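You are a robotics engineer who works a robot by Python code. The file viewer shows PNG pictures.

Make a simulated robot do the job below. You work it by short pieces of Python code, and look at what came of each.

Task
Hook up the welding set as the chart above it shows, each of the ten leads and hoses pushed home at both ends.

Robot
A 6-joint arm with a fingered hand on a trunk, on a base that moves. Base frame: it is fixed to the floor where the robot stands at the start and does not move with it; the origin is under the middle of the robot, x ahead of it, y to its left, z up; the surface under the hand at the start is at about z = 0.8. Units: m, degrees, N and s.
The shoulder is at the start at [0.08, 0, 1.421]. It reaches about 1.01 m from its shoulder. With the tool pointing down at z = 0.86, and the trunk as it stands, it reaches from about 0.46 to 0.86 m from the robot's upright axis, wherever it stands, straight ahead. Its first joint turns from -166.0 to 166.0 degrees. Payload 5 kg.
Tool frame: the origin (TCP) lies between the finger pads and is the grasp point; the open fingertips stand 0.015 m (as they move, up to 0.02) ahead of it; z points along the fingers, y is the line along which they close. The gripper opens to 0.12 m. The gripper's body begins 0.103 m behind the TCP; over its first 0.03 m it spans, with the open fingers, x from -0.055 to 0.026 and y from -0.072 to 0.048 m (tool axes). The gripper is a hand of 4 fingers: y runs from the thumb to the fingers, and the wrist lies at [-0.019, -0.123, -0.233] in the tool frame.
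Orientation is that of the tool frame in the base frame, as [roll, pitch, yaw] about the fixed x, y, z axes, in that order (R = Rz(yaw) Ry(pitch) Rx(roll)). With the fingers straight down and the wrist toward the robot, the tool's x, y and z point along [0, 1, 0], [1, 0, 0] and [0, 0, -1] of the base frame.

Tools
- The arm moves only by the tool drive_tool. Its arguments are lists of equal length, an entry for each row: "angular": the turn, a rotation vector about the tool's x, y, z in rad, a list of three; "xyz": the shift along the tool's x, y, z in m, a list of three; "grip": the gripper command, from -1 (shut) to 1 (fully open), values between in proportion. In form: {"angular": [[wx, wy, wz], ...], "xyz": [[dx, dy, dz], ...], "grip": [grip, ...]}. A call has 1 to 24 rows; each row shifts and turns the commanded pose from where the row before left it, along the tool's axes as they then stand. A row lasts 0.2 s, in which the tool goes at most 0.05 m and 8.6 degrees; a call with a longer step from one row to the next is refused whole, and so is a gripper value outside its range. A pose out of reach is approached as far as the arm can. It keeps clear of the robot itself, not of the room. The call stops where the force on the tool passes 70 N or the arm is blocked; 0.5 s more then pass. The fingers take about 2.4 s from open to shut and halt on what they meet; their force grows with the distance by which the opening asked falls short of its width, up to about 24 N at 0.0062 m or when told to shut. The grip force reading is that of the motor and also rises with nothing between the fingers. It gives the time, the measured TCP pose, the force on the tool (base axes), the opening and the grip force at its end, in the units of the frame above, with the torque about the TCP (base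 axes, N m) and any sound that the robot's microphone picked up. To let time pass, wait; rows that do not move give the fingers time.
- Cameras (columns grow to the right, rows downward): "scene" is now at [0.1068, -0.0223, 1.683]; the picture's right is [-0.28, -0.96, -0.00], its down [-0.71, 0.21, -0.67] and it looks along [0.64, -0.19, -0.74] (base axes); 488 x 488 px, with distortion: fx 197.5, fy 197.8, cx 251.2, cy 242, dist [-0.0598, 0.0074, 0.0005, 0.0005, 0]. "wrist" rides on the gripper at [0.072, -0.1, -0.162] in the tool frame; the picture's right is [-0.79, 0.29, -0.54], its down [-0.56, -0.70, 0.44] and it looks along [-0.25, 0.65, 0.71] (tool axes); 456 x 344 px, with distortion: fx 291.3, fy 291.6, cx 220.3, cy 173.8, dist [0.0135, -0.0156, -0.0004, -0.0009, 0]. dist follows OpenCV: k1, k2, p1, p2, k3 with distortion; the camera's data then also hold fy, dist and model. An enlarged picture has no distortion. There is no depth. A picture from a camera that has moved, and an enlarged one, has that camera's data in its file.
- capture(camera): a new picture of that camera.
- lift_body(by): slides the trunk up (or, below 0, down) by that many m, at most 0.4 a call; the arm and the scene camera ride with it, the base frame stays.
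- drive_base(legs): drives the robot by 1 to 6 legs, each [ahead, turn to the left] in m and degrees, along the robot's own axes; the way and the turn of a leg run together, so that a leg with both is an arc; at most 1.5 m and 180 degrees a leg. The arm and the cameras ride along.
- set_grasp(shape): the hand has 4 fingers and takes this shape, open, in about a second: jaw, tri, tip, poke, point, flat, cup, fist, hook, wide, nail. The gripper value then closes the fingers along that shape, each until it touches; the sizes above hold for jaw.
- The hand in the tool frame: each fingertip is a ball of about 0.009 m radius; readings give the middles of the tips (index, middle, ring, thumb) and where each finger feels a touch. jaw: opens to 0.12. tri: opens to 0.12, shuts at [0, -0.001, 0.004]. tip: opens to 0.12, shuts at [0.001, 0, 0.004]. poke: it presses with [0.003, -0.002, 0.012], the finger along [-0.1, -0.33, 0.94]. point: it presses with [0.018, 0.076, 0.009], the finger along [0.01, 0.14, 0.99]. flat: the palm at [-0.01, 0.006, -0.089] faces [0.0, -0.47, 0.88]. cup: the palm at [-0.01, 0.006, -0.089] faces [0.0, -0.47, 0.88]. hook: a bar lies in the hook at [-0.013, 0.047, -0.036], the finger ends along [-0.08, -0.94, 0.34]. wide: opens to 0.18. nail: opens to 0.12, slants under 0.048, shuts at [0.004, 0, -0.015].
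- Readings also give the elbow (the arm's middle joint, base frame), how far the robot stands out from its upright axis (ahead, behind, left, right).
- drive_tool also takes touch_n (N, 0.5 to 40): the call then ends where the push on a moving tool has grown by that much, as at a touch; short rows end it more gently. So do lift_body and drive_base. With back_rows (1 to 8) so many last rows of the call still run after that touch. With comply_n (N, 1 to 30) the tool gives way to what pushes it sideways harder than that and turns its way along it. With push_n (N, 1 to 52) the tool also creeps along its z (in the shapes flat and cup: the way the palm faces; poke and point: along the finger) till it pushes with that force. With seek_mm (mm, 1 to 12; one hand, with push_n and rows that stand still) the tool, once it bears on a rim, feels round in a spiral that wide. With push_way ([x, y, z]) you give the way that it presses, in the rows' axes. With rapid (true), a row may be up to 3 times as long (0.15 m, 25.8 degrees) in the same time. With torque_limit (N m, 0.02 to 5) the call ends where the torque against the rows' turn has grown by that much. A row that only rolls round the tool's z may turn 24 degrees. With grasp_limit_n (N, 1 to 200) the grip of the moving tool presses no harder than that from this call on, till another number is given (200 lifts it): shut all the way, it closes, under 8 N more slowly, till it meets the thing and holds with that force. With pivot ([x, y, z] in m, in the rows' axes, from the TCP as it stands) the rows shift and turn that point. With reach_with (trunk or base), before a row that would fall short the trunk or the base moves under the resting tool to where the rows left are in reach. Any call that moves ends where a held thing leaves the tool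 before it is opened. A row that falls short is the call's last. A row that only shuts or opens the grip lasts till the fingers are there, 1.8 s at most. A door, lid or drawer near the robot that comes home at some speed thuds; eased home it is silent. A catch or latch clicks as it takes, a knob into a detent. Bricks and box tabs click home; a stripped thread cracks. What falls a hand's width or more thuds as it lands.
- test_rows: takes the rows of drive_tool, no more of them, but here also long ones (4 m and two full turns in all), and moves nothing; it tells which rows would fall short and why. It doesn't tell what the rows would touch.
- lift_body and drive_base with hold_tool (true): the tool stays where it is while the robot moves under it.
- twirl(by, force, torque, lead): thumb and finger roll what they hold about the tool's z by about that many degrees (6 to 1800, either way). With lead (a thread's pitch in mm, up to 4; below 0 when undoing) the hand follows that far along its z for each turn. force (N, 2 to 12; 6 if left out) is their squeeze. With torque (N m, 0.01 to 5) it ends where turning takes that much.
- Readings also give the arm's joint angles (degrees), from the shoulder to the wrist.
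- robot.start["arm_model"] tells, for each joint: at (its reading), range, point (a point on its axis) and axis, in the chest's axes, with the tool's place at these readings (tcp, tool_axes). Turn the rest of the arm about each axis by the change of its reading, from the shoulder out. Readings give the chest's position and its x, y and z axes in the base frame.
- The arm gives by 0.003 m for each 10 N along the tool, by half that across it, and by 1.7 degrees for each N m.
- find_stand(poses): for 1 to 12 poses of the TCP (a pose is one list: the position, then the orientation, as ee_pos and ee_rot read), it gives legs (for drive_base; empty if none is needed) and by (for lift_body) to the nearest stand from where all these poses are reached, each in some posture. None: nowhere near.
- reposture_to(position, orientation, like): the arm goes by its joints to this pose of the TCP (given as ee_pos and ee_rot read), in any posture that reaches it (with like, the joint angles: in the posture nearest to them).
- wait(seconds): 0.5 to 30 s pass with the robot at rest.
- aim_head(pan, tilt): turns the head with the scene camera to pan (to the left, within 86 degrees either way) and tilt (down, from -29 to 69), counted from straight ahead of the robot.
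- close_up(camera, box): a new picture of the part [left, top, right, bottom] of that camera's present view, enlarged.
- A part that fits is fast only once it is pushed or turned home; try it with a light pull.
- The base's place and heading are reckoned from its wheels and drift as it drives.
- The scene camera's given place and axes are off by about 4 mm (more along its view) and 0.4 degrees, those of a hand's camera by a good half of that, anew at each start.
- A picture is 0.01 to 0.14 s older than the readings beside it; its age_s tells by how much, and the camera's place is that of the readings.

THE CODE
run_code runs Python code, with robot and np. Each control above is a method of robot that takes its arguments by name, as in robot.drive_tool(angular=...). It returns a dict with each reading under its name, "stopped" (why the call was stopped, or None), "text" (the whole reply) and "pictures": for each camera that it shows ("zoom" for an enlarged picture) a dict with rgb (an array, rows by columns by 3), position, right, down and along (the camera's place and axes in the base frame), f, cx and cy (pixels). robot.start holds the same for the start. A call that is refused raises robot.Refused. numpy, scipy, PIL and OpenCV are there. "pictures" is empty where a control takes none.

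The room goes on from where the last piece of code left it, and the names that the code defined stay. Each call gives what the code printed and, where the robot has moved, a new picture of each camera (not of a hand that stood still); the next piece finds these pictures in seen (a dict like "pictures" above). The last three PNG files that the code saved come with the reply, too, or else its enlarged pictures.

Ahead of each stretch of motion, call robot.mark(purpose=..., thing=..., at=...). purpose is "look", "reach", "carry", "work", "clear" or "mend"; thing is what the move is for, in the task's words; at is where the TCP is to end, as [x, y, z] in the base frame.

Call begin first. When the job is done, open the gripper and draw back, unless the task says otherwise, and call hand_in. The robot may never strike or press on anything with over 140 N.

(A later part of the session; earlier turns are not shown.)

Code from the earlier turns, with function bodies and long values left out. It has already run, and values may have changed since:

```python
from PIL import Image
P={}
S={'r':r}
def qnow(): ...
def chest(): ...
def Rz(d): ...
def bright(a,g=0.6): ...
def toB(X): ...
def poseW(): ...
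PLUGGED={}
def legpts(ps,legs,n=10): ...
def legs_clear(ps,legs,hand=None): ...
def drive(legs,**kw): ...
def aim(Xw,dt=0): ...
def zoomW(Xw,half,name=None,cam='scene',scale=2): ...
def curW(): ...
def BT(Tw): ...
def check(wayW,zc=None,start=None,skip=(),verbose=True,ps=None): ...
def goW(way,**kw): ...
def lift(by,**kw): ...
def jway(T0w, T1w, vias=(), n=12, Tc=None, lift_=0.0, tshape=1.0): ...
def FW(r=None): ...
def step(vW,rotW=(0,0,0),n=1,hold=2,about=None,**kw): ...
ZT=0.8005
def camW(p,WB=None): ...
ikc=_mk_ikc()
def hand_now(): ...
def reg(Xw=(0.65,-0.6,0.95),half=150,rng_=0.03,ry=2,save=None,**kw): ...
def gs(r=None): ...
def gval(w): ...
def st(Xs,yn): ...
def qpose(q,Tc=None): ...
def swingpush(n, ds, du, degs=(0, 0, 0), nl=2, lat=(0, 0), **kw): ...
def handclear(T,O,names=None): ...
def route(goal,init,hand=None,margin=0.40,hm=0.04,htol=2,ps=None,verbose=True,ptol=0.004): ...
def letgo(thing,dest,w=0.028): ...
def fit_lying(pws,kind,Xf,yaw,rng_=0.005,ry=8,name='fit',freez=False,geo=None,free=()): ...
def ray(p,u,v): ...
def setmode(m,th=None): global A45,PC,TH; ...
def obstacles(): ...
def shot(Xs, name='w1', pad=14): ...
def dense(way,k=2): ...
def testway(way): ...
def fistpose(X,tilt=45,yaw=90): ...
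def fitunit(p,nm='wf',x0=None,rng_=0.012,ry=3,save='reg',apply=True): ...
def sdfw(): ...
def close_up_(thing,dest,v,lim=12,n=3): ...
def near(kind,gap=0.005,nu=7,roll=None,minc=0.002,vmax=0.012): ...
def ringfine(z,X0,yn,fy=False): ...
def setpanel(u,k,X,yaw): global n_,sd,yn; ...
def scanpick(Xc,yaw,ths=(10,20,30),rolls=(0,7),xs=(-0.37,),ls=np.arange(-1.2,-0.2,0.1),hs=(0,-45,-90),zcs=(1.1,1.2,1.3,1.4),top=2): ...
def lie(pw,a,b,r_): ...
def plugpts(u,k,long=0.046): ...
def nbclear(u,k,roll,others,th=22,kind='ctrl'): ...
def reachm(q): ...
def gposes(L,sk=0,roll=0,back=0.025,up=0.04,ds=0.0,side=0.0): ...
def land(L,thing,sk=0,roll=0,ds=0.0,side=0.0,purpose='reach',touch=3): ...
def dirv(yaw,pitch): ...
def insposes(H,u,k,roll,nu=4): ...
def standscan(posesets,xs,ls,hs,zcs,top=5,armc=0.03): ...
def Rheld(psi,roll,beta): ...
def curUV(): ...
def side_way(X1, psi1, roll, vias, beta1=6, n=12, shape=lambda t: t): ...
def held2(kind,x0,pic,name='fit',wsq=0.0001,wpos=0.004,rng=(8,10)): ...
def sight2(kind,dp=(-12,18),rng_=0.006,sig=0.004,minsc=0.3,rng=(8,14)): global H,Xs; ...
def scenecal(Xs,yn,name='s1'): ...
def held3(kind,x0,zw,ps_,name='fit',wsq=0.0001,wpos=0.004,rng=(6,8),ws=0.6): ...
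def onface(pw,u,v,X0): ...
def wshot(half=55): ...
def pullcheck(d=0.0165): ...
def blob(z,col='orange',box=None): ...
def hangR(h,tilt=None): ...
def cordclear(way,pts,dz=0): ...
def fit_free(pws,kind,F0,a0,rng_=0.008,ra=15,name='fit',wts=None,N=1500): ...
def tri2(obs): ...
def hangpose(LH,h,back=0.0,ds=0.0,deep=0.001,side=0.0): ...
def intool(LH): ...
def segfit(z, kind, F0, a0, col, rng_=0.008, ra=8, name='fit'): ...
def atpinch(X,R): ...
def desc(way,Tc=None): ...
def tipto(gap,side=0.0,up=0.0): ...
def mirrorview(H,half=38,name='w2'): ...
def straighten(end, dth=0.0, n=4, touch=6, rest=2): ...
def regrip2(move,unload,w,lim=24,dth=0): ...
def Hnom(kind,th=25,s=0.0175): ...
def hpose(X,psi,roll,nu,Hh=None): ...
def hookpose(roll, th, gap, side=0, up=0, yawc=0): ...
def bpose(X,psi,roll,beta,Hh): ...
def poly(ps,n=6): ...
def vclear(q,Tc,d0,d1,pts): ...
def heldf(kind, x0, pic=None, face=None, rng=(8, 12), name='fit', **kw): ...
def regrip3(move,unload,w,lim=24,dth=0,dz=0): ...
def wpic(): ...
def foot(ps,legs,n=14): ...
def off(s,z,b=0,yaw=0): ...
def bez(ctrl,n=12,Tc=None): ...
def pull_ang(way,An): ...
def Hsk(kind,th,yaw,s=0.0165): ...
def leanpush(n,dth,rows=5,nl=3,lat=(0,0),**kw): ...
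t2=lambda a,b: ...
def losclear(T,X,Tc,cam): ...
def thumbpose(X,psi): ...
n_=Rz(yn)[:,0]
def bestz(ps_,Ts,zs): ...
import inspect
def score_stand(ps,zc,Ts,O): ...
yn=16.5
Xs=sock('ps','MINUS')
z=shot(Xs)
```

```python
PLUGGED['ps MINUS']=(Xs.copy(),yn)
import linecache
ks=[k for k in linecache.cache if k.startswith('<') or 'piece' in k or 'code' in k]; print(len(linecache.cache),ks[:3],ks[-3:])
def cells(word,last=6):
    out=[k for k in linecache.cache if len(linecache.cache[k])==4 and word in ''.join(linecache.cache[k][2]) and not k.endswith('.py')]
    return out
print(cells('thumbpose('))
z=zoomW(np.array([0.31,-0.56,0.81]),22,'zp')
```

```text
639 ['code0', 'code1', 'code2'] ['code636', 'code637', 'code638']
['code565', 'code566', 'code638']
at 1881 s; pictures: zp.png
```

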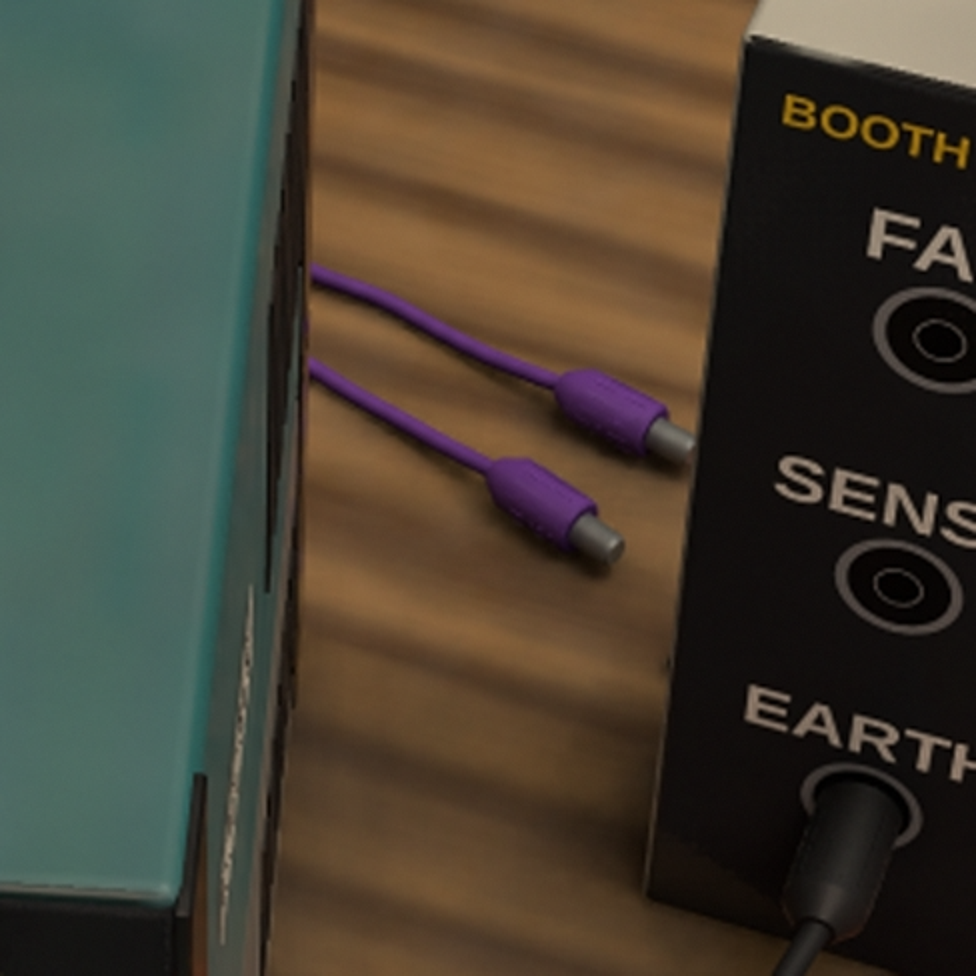

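```python
p=camW(P['zp']); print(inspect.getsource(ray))
def onbench(p,u,v,z):
    o,d=ray(p,u,v); o=np.array(o); d=np.array(d); return o+d*(z-o[2])/d[2]
LP=[]
for (u,v),(u2,v2) in (((654,430),(560,385)),((585,528),(490,470))):
    F=onbench(p,u/2,v/2,ZT+0.0097); B=onbench(p,u2/2,v2/2,ZT+0.0097); LP.append(fit_lying([p],'ctrl',F,np.degrees(np.arctan2(*(F-B)[1::-1])),name=None))
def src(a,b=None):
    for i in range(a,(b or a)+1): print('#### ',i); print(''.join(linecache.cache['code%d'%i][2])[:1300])
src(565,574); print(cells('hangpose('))
```

```text
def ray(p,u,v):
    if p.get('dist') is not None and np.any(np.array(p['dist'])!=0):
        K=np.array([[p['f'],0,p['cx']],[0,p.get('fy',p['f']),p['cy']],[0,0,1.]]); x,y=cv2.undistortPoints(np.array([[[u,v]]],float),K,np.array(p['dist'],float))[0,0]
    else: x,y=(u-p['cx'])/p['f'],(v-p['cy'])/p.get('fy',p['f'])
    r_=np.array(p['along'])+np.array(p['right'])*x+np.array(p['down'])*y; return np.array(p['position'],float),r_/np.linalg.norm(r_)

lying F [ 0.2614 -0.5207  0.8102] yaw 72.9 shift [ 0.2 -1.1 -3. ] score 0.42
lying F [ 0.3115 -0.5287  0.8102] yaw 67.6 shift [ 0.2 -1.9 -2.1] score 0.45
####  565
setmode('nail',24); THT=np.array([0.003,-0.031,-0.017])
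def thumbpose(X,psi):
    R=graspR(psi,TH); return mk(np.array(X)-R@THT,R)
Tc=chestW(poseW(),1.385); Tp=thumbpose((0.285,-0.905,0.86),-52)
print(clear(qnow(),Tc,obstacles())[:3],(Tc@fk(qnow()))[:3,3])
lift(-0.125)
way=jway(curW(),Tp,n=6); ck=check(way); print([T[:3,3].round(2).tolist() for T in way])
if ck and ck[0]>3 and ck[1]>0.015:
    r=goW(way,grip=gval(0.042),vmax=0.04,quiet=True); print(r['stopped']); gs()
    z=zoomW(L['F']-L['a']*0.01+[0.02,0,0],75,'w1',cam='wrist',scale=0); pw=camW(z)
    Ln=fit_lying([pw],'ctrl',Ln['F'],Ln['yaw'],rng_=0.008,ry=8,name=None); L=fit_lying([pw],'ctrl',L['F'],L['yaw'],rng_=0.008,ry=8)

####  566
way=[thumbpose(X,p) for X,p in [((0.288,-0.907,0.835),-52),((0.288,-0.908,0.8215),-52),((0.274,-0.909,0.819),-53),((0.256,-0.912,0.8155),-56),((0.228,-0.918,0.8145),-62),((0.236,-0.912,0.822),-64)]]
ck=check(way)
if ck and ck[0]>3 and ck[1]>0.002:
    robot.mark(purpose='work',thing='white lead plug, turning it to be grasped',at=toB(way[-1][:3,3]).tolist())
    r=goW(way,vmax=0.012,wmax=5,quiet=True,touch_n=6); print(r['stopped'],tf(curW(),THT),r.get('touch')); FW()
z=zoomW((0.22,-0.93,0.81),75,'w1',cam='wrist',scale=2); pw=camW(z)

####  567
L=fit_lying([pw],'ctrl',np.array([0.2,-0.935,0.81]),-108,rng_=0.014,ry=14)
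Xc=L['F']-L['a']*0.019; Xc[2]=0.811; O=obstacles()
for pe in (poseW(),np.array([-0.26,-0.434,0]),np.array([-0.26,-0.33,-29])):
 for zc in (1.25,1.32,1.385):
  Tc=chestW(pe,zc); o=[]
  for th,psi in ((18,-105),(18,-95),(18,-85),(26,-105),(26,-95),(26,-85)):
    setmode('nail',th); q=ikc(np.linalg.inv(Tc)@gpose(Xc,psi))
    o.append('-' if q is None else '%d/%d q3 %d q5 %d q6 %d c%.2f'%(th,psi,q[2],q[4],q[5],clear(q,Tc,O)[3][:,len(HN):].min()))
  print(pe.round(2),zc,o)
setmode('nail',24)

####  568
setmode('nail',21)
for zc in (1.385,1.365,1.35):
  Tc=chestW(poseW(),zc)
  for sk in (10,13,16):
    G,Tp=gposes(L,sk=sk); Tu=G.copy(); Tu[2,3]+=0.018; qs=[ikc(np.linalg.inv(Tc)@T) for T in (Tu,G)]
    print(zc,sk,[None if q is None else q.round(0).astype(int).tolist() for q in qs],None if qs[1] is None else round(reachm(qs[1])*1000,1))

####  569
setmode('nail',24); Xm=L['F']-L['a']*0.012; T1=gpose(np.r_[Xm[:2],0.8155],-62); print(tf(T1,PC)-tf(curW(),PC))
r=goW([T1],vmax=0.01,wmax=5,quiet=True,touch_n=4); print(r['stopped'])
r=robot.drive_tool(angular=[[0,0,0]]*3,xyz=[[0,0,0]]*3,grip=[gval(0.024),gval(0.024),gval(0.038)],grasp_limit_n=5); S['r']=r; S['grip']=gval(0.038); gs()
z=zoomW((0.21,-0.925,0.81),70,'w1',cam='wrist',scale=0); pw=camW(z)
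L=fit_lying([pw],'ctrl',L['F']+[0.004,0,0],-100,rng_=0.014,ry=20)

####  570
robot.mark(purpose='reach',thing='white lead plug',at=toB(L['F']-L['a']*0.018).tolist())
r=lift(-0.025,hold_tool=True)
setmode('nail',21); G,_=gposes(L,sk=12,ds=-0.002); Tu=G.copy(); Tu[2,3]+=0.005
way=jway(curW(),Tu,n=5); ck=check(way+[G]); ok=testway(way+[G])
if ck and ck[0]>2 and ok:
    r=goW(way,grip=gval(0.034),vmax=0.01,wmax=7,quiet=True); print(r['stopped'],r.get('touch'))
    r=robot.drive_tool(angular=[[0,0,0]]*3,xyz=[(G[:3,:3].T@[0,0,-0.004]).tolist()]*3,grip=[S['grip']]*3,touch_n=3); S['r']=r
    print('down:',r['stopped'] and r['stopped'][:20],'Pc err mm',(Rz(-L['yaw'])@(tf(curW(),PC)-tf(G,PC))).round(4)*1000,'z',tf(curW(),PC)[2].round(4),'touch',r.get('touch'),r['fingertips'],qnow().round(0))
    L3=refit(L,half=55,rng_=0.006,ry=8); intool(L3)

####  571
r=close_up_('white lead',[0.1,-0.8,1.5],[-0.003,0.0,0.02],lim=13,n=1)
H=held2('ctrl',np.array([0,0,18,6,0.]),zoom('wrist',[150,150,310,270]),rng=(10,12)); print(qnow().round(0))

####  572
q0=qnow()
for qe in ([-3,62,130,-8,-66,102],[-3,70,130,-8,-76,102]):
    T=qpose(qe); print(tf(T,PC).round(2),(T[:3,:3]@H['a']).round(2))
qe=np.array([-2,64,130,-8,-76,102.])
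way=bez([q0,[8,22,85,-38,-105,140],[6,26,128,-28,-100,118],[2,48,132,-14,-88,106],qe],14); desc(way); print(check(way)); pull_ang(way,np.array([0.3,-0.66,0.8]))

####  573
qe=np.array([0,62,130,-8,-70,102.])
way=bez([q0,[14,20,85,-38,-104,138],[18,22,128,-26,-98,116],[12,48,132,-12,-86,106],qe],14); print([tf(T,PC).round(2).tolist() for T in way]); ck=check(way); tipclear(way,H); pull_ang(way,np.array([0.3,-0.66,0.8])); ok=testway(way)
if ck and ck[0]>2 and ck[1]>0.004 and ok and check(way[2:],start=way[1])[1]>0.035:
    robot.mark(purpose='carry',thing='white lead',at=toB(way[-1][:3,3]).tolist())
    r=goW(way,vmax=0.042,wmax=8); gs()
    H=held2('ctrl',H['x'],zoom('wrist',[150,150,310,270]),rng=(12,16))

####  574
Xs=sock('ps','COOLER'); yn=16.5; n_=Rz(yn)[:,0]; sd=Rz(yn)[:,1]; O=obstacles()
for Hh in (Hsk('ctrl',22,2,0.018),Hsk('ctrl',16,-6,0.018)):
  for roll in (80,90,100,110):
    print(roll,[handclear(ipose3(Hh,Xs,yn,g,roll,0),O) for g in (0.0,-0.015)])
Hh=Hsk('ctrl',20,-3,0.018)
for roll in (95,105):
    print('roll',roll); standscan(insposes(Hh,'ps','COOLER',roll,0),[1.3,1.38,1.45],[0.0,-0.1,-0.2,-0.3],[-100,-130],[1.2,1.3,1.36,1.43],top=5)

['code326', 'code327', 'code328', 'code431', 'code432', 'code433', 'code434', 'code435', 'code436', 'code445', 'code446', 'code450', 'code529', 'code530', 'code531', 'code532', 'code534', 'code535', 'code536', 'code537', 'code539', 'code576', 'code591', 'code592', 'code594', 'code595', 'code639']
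at 1881 s; pictures: none, as the robot has not moved
```

```python
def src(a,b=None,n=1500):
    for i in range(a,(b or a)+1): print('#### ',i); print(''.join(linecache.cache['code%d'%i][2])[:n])
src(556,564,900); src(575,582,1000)
```

```text
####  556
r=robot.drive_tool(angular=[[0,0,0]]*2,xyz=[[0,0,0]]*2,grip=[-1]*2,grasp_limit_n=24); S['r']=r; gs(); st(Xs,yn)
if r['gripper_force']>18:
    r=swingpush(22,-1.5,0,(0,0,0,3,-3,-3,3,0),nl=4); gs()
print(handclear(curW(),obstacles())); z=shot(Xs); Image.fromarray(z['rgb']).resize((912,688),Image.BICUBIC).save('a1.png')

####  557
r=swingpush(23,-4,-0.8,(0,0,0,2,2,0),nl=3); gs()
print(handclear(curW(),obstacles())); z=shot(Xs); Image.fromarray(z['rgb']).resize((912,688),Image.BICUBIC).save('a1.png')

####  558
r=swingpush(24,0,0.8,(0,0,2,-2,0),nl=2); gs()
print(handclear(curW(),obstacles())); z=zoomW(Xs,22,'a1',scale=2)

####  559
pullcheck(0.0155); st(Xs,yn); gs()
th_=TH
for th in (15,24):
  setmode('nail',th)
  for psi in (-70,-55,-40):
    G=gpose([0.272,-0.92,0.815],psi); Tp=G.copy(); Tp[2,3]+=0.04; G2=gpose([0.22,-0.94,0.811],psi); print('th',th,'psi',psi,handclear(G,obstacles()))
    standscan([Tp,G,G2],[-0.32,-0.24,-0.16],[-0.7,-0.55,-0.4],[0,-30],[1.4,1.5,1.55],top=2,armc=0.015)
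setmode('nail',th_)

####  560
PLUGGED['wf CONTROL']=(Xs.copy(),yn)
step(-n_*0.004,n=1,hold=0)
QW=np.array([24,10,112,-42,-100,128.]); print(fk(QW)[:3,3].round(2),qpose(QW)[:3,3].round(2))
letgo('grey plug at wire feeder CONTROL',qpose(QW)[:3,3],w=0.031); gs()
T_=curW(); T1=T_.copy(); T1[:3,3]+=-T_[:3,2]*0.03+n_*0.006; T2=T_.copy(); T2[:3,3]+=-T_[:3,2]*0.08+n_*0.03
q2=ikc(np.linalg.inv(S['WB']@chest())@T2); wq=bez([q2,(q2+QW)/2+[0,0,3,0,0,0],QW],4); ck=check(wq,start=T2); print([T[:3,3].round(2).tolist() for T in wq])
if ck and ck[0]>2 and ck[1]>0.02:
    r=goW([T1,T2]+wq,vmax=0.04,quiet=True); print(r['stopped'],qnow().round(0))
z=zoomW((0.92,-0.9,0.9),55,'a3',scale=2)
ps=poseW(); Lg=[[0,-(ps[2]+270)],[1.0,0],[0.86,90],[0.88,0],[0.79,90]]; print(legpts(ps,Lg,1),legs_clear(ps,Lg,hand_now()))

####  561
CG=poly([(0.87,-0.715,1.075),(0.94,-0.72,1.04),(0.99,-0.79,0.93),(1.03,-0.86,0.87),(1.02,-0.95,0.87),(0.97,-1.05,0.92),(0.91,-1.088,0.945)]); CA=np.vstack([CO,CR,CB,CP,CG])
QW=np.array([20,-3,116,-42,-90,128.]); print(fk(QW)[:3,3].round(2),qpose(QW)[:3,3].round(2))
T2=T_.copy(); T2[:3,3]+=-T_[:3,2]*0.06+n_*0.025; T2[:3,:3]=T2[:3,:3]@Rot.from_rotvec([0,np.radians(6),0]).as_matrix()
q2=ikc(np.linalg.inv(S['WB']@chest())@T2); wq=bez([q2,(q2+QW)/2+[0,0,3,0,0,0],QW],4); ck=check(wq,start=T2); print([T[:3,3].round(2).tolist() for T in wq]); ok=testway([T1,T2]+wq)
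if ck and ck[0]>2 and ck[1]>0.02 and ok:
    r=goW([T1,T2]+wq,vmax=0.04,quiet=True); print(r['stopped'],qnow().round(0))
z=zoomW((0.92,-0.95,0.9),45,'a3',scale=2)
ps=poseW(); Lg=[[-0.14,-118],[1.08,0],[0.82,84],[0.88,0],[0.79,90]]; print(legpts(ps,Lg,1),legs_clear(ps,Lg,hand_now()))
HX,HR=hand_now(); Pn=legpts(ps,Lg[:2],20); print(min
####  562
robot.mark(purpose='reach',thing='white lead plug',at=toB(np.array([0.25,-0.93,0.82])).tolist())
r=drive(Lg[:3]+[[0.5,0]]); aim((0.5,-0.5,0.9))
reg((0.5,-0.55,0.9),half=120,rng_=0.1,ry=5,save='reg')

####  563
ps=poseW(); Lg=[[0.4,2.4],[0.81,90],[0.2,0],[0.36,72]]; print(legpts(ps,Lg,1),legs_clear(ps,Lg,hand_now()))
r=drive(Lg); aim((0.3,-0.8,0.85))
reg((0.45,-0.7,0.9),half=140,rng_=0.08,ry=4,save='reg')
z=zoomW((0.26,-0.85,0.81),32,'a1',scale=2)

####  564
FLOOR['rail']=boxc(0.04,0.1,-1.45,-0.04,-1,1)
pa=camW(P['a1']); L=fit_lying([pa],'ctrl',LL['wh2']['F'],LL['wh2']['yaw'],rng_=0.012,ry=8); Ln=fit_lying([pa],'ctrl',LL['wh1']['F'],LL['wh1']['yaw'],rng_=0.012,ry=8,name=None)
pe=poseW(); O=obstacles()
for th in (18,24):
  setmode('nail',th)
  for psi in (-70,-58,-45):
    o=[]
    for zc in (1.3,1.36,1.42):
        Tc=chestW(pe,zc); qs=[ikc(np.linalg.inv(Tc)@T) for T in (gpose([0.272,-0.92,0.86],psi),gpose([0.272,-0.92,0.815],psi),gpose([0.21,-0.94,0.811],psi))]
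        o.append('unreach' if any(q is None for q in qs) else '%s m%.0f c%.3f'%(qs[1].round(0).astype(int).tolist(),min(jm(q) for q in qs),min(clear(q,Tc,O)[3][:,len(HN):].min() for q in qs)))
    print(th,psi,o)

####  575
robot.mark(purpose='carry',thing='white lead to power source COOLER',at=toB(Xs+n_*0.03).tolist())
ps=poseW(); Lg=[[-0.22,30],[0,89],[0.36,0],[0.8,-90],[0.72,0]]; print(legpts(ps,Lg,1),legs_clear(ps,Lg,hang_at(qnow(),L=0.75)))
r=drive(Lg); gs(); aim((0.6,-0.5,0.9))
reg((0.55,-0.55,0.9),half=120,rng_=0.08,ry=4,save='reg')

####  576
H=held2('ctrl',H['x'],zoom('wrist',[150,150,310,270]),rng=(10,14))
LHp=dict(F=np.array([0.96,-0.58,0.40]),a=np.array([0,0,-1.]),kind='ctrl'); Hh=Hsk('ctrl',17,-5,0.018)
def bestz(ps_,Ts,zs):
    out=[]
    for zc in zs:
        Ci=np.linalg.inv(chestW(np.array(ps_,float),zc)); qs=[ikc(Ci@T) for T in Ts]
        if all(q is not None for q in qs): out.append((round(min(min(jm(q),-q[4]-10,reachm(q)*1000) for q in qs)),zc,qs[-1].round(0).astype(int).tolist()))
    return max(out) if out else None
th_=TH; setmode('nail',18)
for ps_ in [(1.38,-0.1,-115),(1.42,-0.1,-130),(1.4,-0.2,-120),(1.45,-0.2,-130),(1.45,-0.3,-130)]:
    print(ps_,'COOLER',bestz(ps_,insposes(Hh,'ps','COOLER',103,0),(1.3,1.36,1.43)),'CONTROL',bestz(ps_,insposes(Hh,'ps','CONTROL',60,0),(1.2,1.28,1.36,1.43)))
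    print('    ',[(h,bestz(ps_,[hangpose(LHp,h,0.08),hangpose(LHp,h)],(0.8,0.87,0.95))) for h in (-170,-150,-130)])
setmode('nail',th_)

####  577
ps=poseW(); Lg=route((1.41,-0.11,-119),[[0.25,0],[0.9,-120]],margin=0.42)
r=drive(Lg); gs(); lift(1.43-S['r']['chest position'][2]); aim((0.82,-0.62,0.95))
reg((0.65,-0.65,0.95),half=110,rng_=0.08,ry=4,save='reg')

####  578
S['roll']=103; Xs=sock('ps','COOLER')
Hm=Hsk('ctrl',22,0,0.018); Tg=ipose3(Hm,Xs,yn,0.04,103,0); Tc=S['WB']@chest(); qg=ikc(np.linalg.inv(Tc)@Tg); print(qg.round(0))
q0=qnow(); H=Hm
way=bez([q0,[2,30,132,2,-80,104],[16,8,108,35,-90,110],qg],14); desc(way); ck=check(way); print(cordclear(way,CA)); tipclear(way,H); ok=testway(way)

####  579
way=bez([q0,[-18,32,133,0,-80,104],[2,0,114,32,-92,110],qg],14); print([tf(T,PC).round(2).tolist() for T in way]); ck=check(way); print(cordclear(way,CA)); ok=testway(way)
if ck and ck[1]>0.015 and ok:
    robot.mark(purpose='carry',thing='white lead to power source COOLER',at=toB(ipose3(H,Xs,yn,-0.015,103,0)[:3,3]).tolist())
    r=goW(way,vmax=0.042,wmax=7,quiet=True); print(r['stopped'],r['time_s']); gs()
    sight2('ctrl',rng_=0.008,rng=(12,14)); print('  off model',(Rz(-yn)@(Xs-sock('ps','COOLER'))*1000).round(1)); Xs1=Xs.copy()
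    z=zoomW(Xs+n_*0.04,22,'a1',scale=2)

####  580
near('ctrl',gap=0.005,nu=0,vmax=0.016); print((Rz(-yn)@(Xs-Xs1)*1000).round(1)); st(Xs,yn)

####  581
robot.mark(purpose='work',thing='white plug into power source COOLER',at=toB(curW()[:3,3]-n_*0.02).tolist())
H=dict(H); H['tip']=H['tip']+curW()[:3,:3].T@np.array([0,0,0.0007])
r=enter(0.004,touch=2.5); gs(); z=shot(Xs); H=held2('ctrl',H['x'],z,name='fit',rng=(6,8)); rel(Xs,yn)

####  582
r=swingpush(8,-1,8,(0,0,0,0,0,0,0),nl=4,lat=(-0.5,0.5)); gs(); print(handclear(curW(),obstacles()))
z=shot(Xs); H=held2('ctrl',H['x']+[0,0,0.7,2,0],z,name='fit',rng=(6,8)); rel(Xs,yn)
at 1881 s; pictures: none, as the robot has not moved
```

```python
step(-n_*0.004,n=1,hold=0)
QW=np.array([12,-4,122,-30,-88,105.]); T_=curW(); T1=T_.copy(); T1[:3,3]+=-T_[:3,2]*0.03+n_*0.006
q1_=ikc(np.linalg.inv(S['WB']@chest())@T1); wq=bez([q1_,(q1_+QW)/2+[-2,2,3,0,0,0],QW],4); ck=check(wq,start=T1); print([T[:3,3].round(2).tolist() for T in wq]); ok=testway([T1]+wq)
letgo('black plug at power source MINUS',qpose(QW)[:3,3],w=0.037); gs()
r=goW([T1]+(wq if ok and ck[1]>0.012 else []),vmax=0.035,quiet=True); print(r['stopped'],qnow().round(0)); FW(r)
setmode('nail',20); GP,TpP=gposes(LP[1],0,0,side=0.003); print(handclear(GP,obstacles()))
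for h in (-90,-60,-30): standscan([TpP,GP],[-0.33,-0.4,-0.48],[-0.1,-0.2,-0.3,-0.4,-0.5],[h],[1.3,1.36,1.42,1.5],top=4,armc=0.02)
z=zoomW((0.8,-0.48,0.93),40,'a3',scale=2)
```

```text
None 1881.1 TCP W [ 0.8015 -0.5316  0.9751] {}
  F W [-0.8  1.1 -0.4] T W [-0.029  0.08   0.1  ] tips [0.0041, 0.0159, -0.0142] [0.0038, -0.0203, -0.0168]
joint margin 13 [ 12.  -4. 122. -30. -88. 105.] clear 0.032 ('plug ps MINUS', 'idx') max step 3 end q [ 12.  -4. 122. -30. -88. 105.]
[[0.81, -0.51, 1.03], [0.81, -0.5, 1.05], [0.81, -0.48, 1.06], [0.82, -0.45, 1.06]]
every row is in reach
  grip 1882.8 0.0397 0.1 [0.0025, 0.0291, -0.0155] [0.0029, -0.0297, -0.0171] (None, None)
None [ 12.  -4. 122. -30. -88. 105.]
  F W [-0.9 -0.1 -0.7] T W [-0.003  0.05   0.04 ] tips [0.0025, 0.0291, -0.0155] [0.0026, -0.0283, -0.0171]
{'table': 0.002, 'ps': 0.028}
m 54 [ -0.33  -0.4  -90.     1.42] armclear 0.14 [[-77, 18, 73, 12, -51, 12]]
m 53 [ -0.4   -0.5  -90.     1.36] armclear 0.14 [[-89, 26, 69, 2, -54, 27]]
m 52 [ -0.4   -0.4  -90.     1.36] armclear 0.14 [[-79, 28, 66, 11, -54, 15]]
m 51 [ -0.33  -0.3  -90.     1.42] armclear 0.13 [[-67, 23, 65, 21, -51, -2]]
m 53 [ -0.33  -0.3  -60.     1.42] armclear 0.12 [[-34, 17, 73, 22, -55, -4]]
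m 53 [ -0.4   -0.5  -60.     1.42] armclear 0.14 [[-58, 21, 69, 4, -48, 25]]
m 51 [ -0.4   -0.4  -60.     1.42] armclear 0.14 [[-47, 23, 65, 13, -48, 11]]
m 50 [ -0.4   -0.3  -60.     1.36] armclear 0.11 [[-37, 27, 68, 19, -58, 1]]
m 56 [ -0.4   -0.4  -30.     1.42] armclear 0.14 [[-13, 19, 70, 16, -51, 6]]
m 52 [ -0.48  -0.5  -30.     1.36] armclear 0.14 [[-25, 29, 66, 6, -53, 22]]
m 52 [ -0.4   -0.5  -30.     1.42] armclear 0.14 [[-24, 16, 75, 7, -50, 21]]
m 50 [ -0.33  -0.3  -30.     1.42] armclear 0.11 [[1, 16, 76, 25, -58, -9]]
at 1884 s; pictures: scene, wrist, a3.png
```

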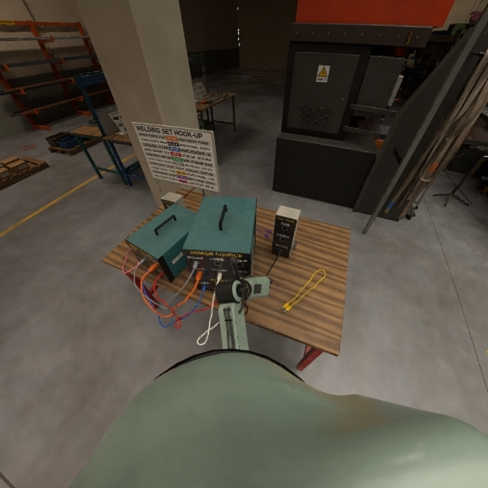

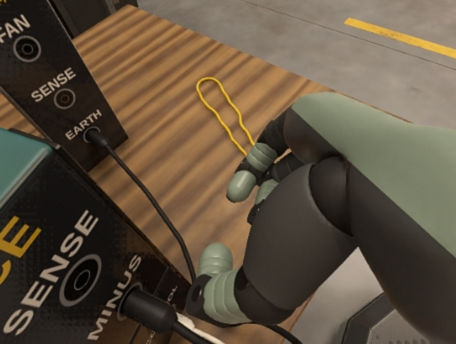

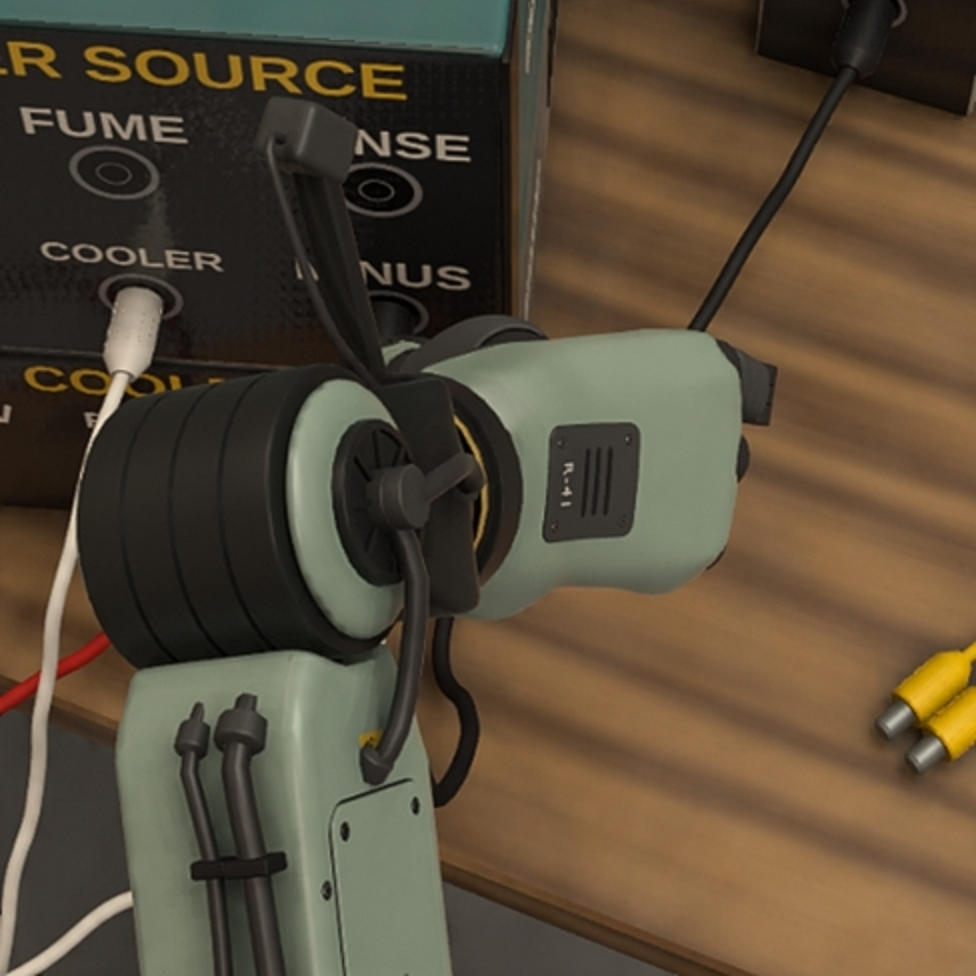

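```python
ps=poseW(); Lg=[[0,-(ps[2]+270)],[0.22,0],[0.83,90],[0.35,0]]; print(legpts(ps,Lg,1)); cl=legs_clear(ps,Lg,hand_now()); print(cl)
if cl[0]>0.36 and cl[1]>0.03:
    robot.mark(purpose='reach',thing='purple lead plug',at=toB(GP[:3,3]).tolist())
    r=drive(Lg); aim((0.5,-0.5,0.9)); reg((0.5,-0.55,0.9),half=120,rng_=0.08,ry=4,save='reg')
    z=zoomW((0.82,-0.5,0.92),30,'a2',scale=2); z=zoomW((0.27,-0.66,0.81),35,'a1',scale=2)
```

```text
[[   1.3454   -0.242  -270.    ]
 [   1.3454   -0.022  -270.    ]
 [   0.817     0.5064 -180.    ]
 [   0.467     0.5064 -180.    ]]
(np.float64(0.442574520262493), np.float64(0.11400281812089764))
stopped: None | time_s: 1899.7 | ee_pos: [1.3819, 1.5685, 1.0641] | force: [-0.4, 0.1, 0.2] | robot x, y, heading: [1.6271, 1.065, 136.3]
  W [  0.4769   0.5641 176.6936]
register [-0.0313 -0.018   2.0941] score 0.616
  at [  0.443    0.5476 178.7877]
at 1902 s; pictures: scene, wrist, reg.png, a2.png, a1.png
```

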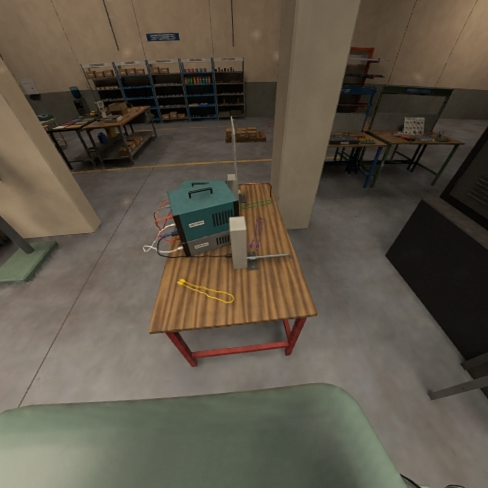

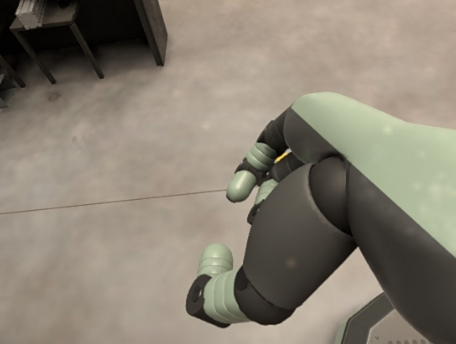

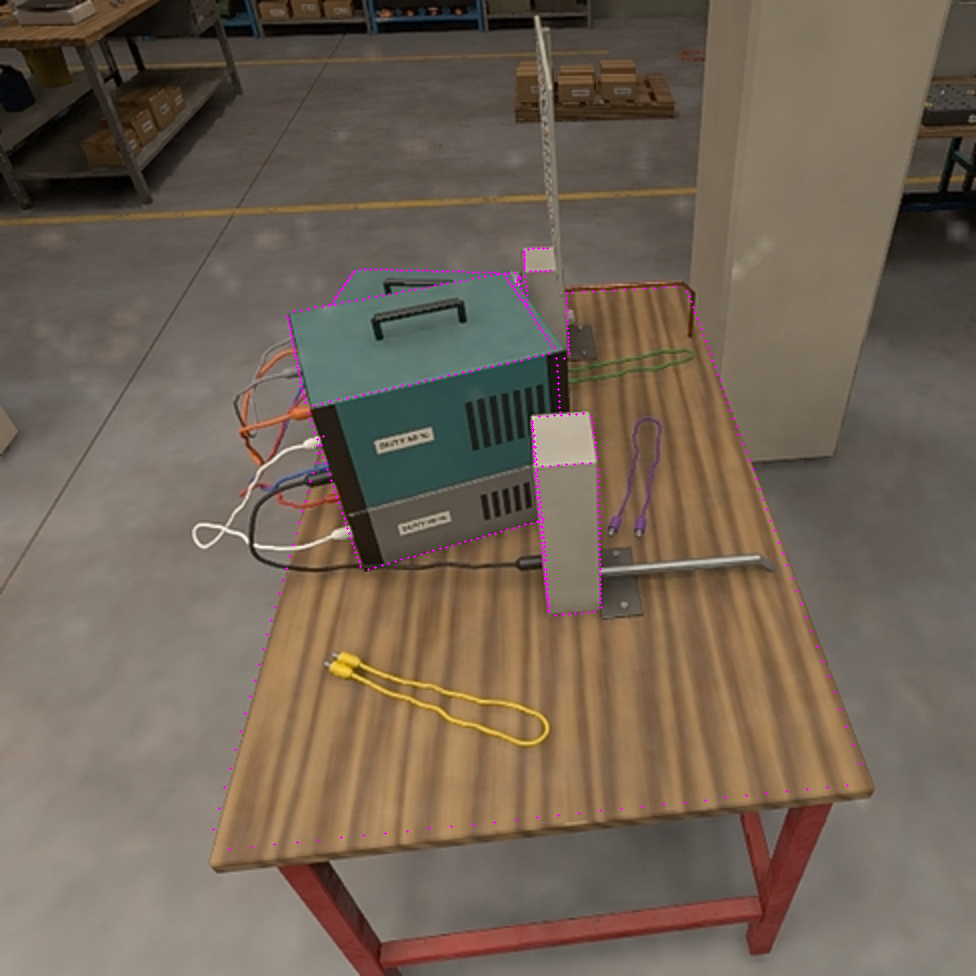

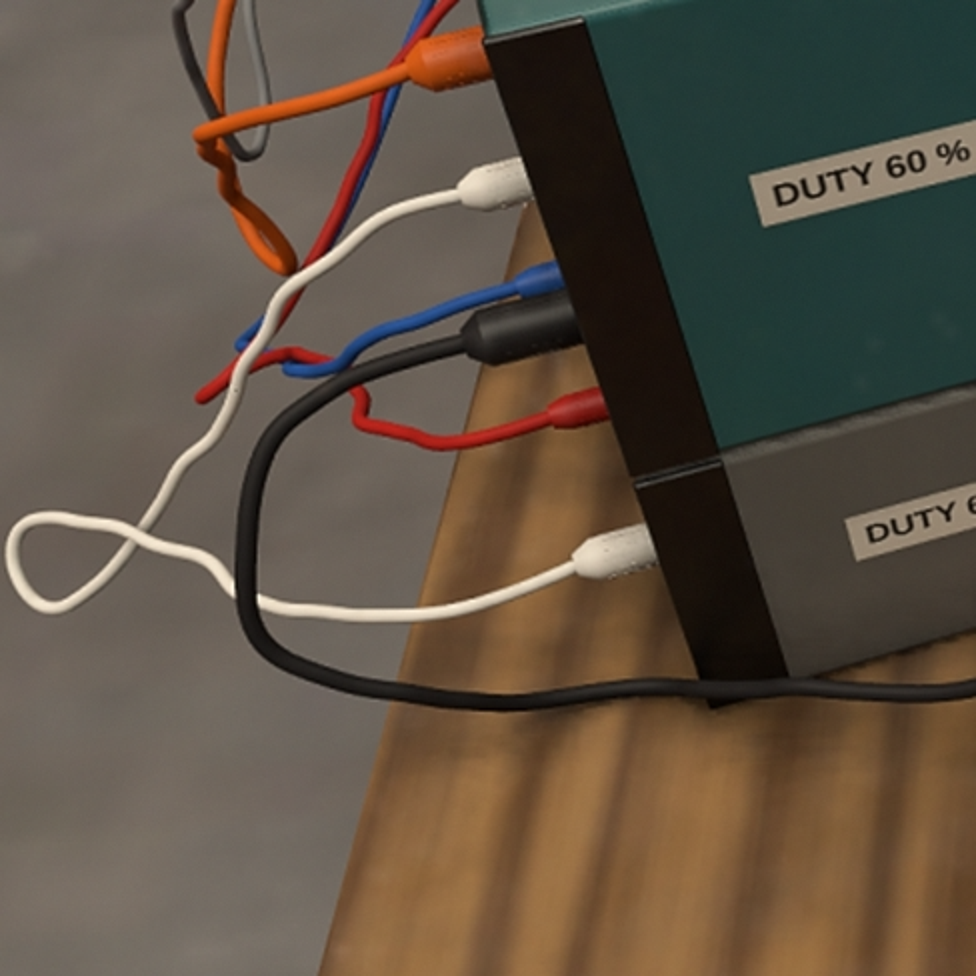

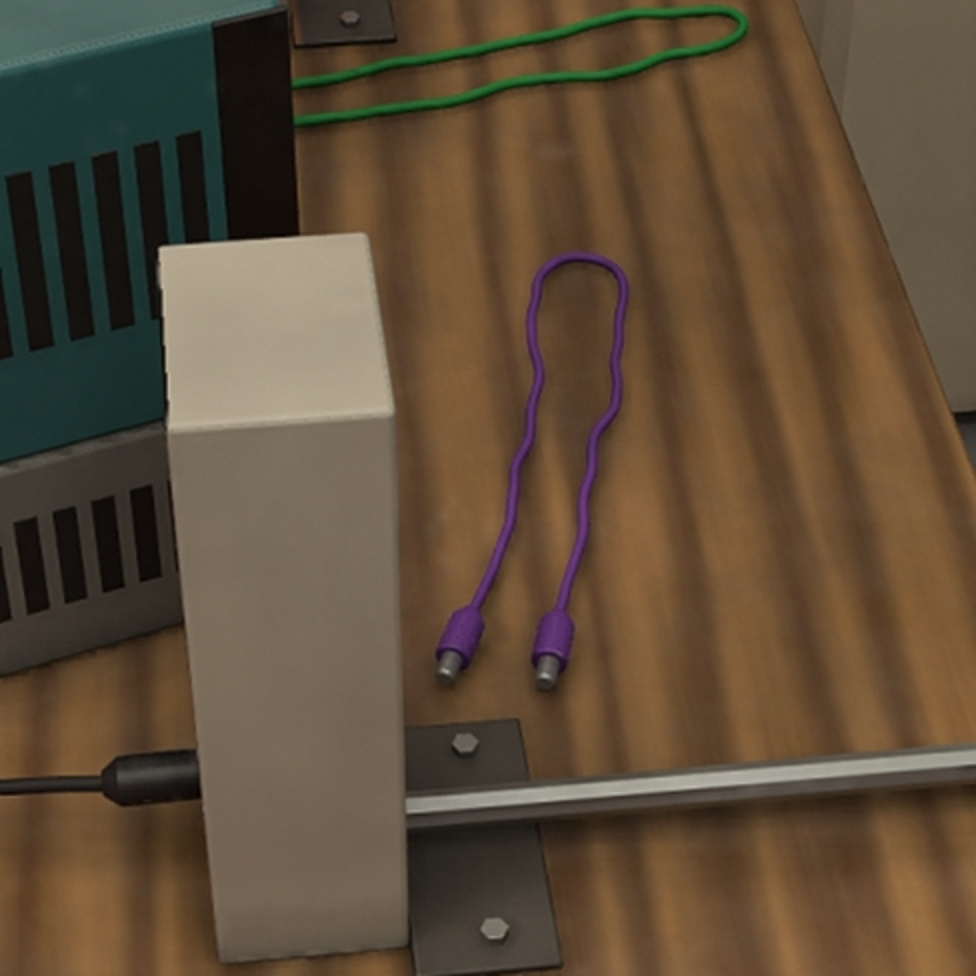

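```python
pa2=camW(P['a2']); pa1=camW(P['a1'])
ps=poseW(); Lg=route((-0.36,-0.3,-55),[[0.35,1],[0.8,90],[0.35,35]],hand=hand_now(),margin=0.42,htol=6,ptol=0.02); cl=legs_clear(ps,Lg,hand_now())
if cl[0]>0.34 and cl[1]>0.03:
    r=drive(Lg); lift(1.42-S['r']['chest position'][2]); aim((0.3,-0.6,0.85)); reg((0.45,-0.6,0.9),half=130,rng_=0.08,ry=4,save='reg')
    z=zoomW((0.28,-0.55,0.81),22,'a1',scale=0); pa=camW(z)
    LP=[fit_lying([pa],'ctrl',L_['F'],L_['yaw'],rng_=0.014,ry=8,name='fit' if i else None) for i,L_ in enumerate(LP)]
```

```text
[[0.225, 9.7], [0.878, 68.0], [0.263, 42.5]] end [ -0.357  -0.28  298.988] floor/hand clear [0.357 0.348]
stopped: None | time_s: 1911.0 | ee_pos: [0.2094, 0.5048, 1.0648] | force: [-0.5, -1.1, 0.0] | robot x, y, heading: [0.5057, 0.9824, -101.6]
  W [ -0.3283  -0.2708 -59.1123]
stopped: None | time_s: 1913.1 | ee_pos: [0.2098, 0.5057, 0.9395] | chest position: [0.5053, 0.9804, 1.4197]
register [ 0.0002  0.0002 -0.4746] score 0.57
  at [ -0.3276  -0.2699 -59.4869]
lying F [ 0.2572 -0.5206  0.8102] yaw 73.9 shift [-4.2  0.1  1. ] score 0.45
lying F [ 0.3072 -0.5295  0.8102] yaw 65.6 shift [-4.3 -0.8 -2. ] score 0.38
at 1915 s; pictures: scene, wrist, reg.png, fit.png
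```

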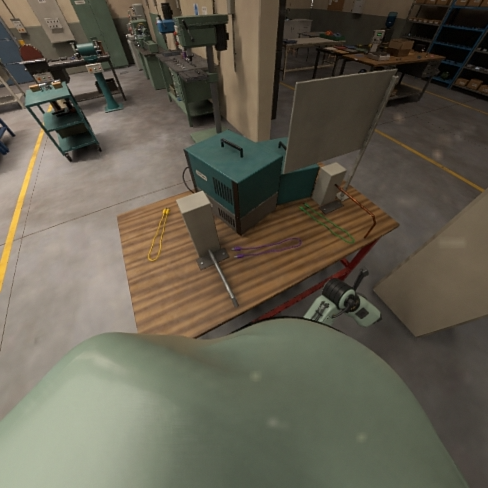

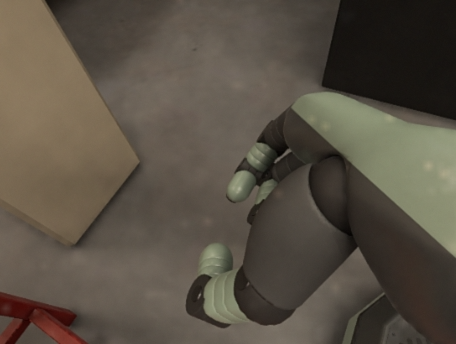

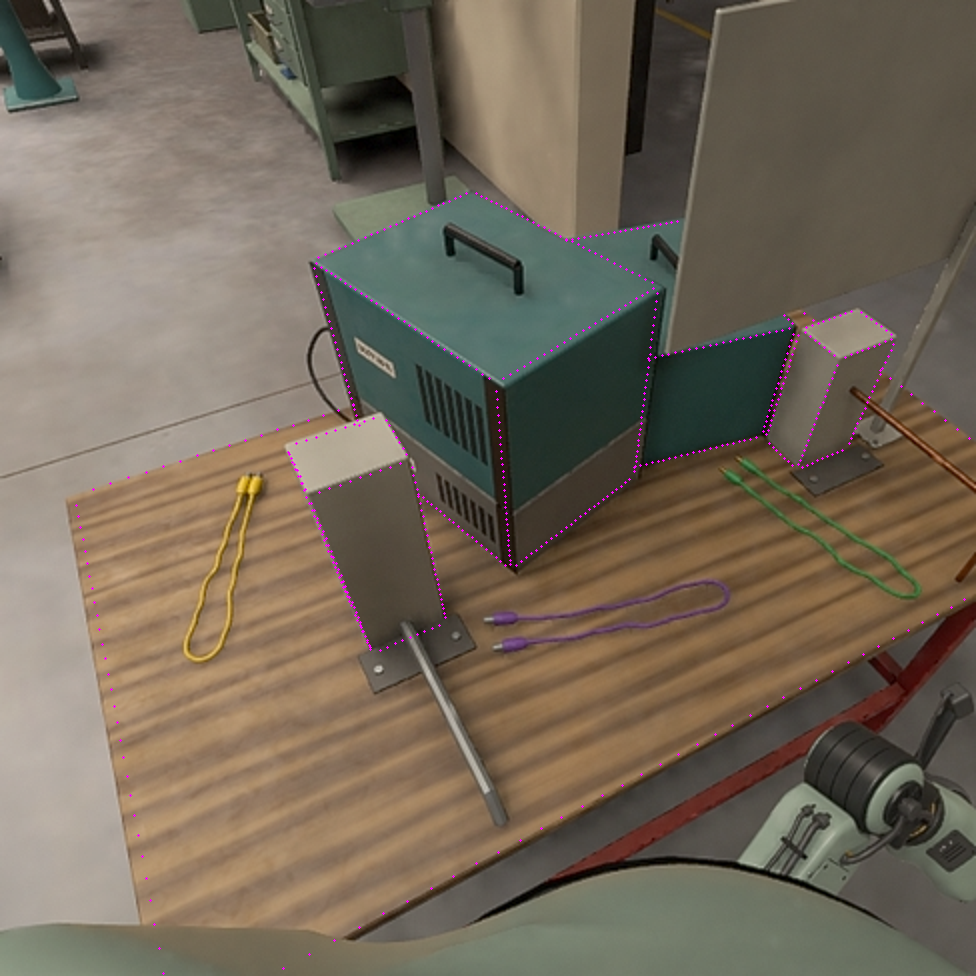

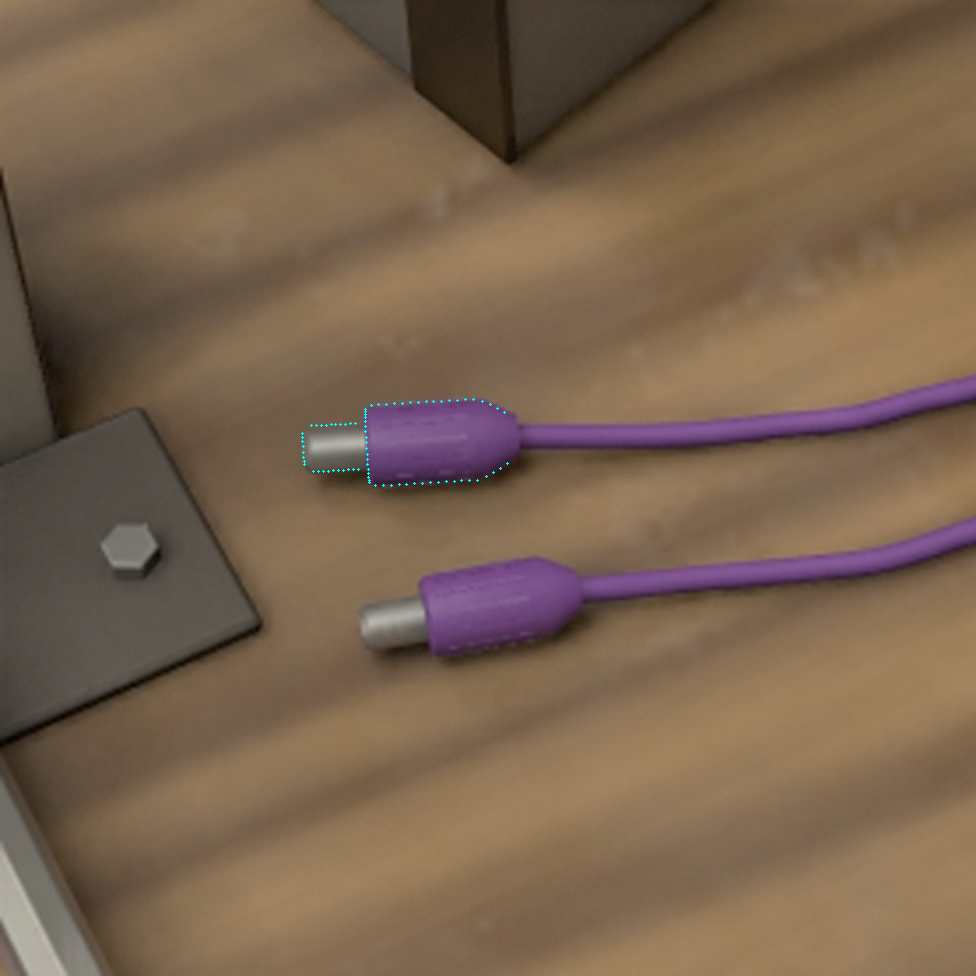

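```python
setmode('nail',20); L,Ln=LP[1],LP[0]; GP,TpP=gposes(L,-3,0,side=0.003)
way=jway(curW(),TpP,vias=[(0.14,-0.68,0.96)],n=12); ck=check(way); ok=testway(way); print(handclear(GP,obstacles()))
if ok and ck and ck[0]>5 and ck[1]>0.015:
    S['grip']=gval(0.032); r=goW(way,vmax=0.04,wmax=8.4,quiet=True); print(r['stopped'],r['time_s']); FW(r); gs()
    z=zoomW(L['F']-L['a']*0.01+[-0.02,0,0],80,'w1',cam='wrist',scale=0); pw=camW(z)
    Ln=fit_lying([pw],'ctrl',Ln['F'],Ln['yaw'],rng_=0.008,ry=8,name=None); L=fit_lying([pw],'ctrl',L['F'],L['yaw'],rng_=0.008,ry=8)
```

```text
joint margin 10 [ -0.  -4. 125. -24. -91.  88.] clear 0.040 ('ps', 'idxPIP') max step 6 end q [-28.  17.  81.  21. -61.  -1.]
every row is in reach
{'table': 0.002}
None 1919.0
  F W [-0.1  0.2 -0.3] T W [0.008 0.021 0.01 ] tips [0.0044, 0.0265, -0.0156] [0.0032, -0.0268, -0.0158]
  grip 1919.0 0.0329 0.1 [0.0044, 0.0265, -0.0156] [0.0032, -0.0268, -0.0158] None
lying F [ 0.258  -0.5229  0.8102] yaw 73.0 shift [ 0.8 -2.3 -0.9] score 0.43
lying F [ 0.3055 -0.5315  0.8102] yaw 69.3 shift [-1.7 -2.   3.7] score 0.41
at 1919 s; pictures: scene, wrist, fit.png
```

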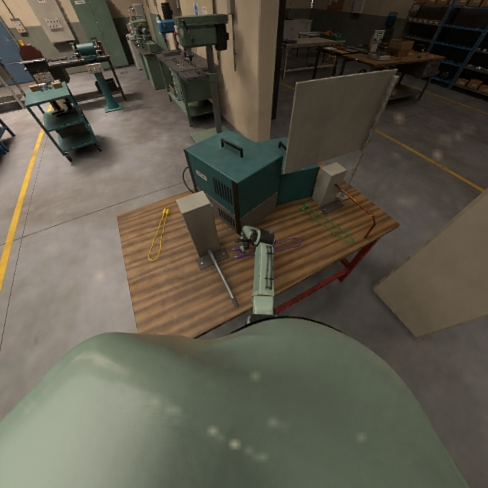

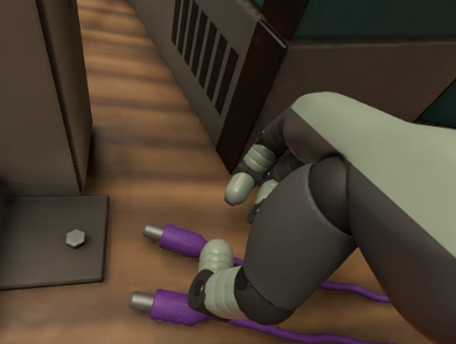

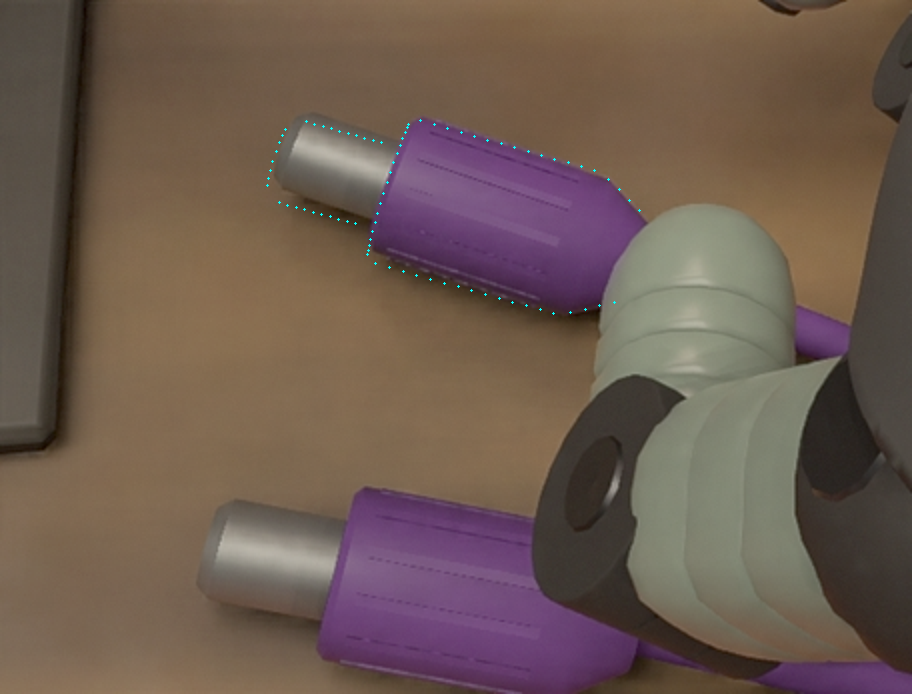

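```python
L['yaw']=66.5; L['a']=Rz(66.5)[:,0]; L['F']=L['F']+Rz(66.5)@[0,-0.001,0]
G=land(L,'purple lead plug',sk=-3,side=0.004,ds=-0.001); FW(S['r'])
z=zoomW(L['F']-L['a']*0.01,60,'w1',cam='wrist',scale=0); L3=fit_lying([camW(z)],'ctrl',L['F'],L['yaw'],rng_=0.004,ry=5,freez=True); intool(L3)
```

```text
down: stopped in row 2: th Pc err mm [ 0.1  0.3 11.2] z 0.8227 touch [None, None, None, [-0.0047, -0.051, -0.0127]] [[0.0044, 0.0265, -0.0156], [-0.0126, -0.0043, -0.0551], [-0.0331, -0.0081, -0.0661], [0.0032, -0.0268, -0.0158]] [-31.  17.  76.  20. -56.  -1.]
  F W [-0.1 -0.3  0.6] T W [0.016 0.028 0.   ] tips [0.0044, 0.0265, -0.0156] [0.0032, -0.0268, -0.0158]
lying F [ 0.3097 -0.5355  0.8037] yaw 60.7 shift [  3.3  -3.6  -5.8  -6.5 -10.1] score 0.51
axis off pinch: y -5.9 up(toward palm) -17.6, behind face 20.3 yaw 2.2 th_eff 29.9
at 1921 s; pictures: scene, wrist, fit.png
```

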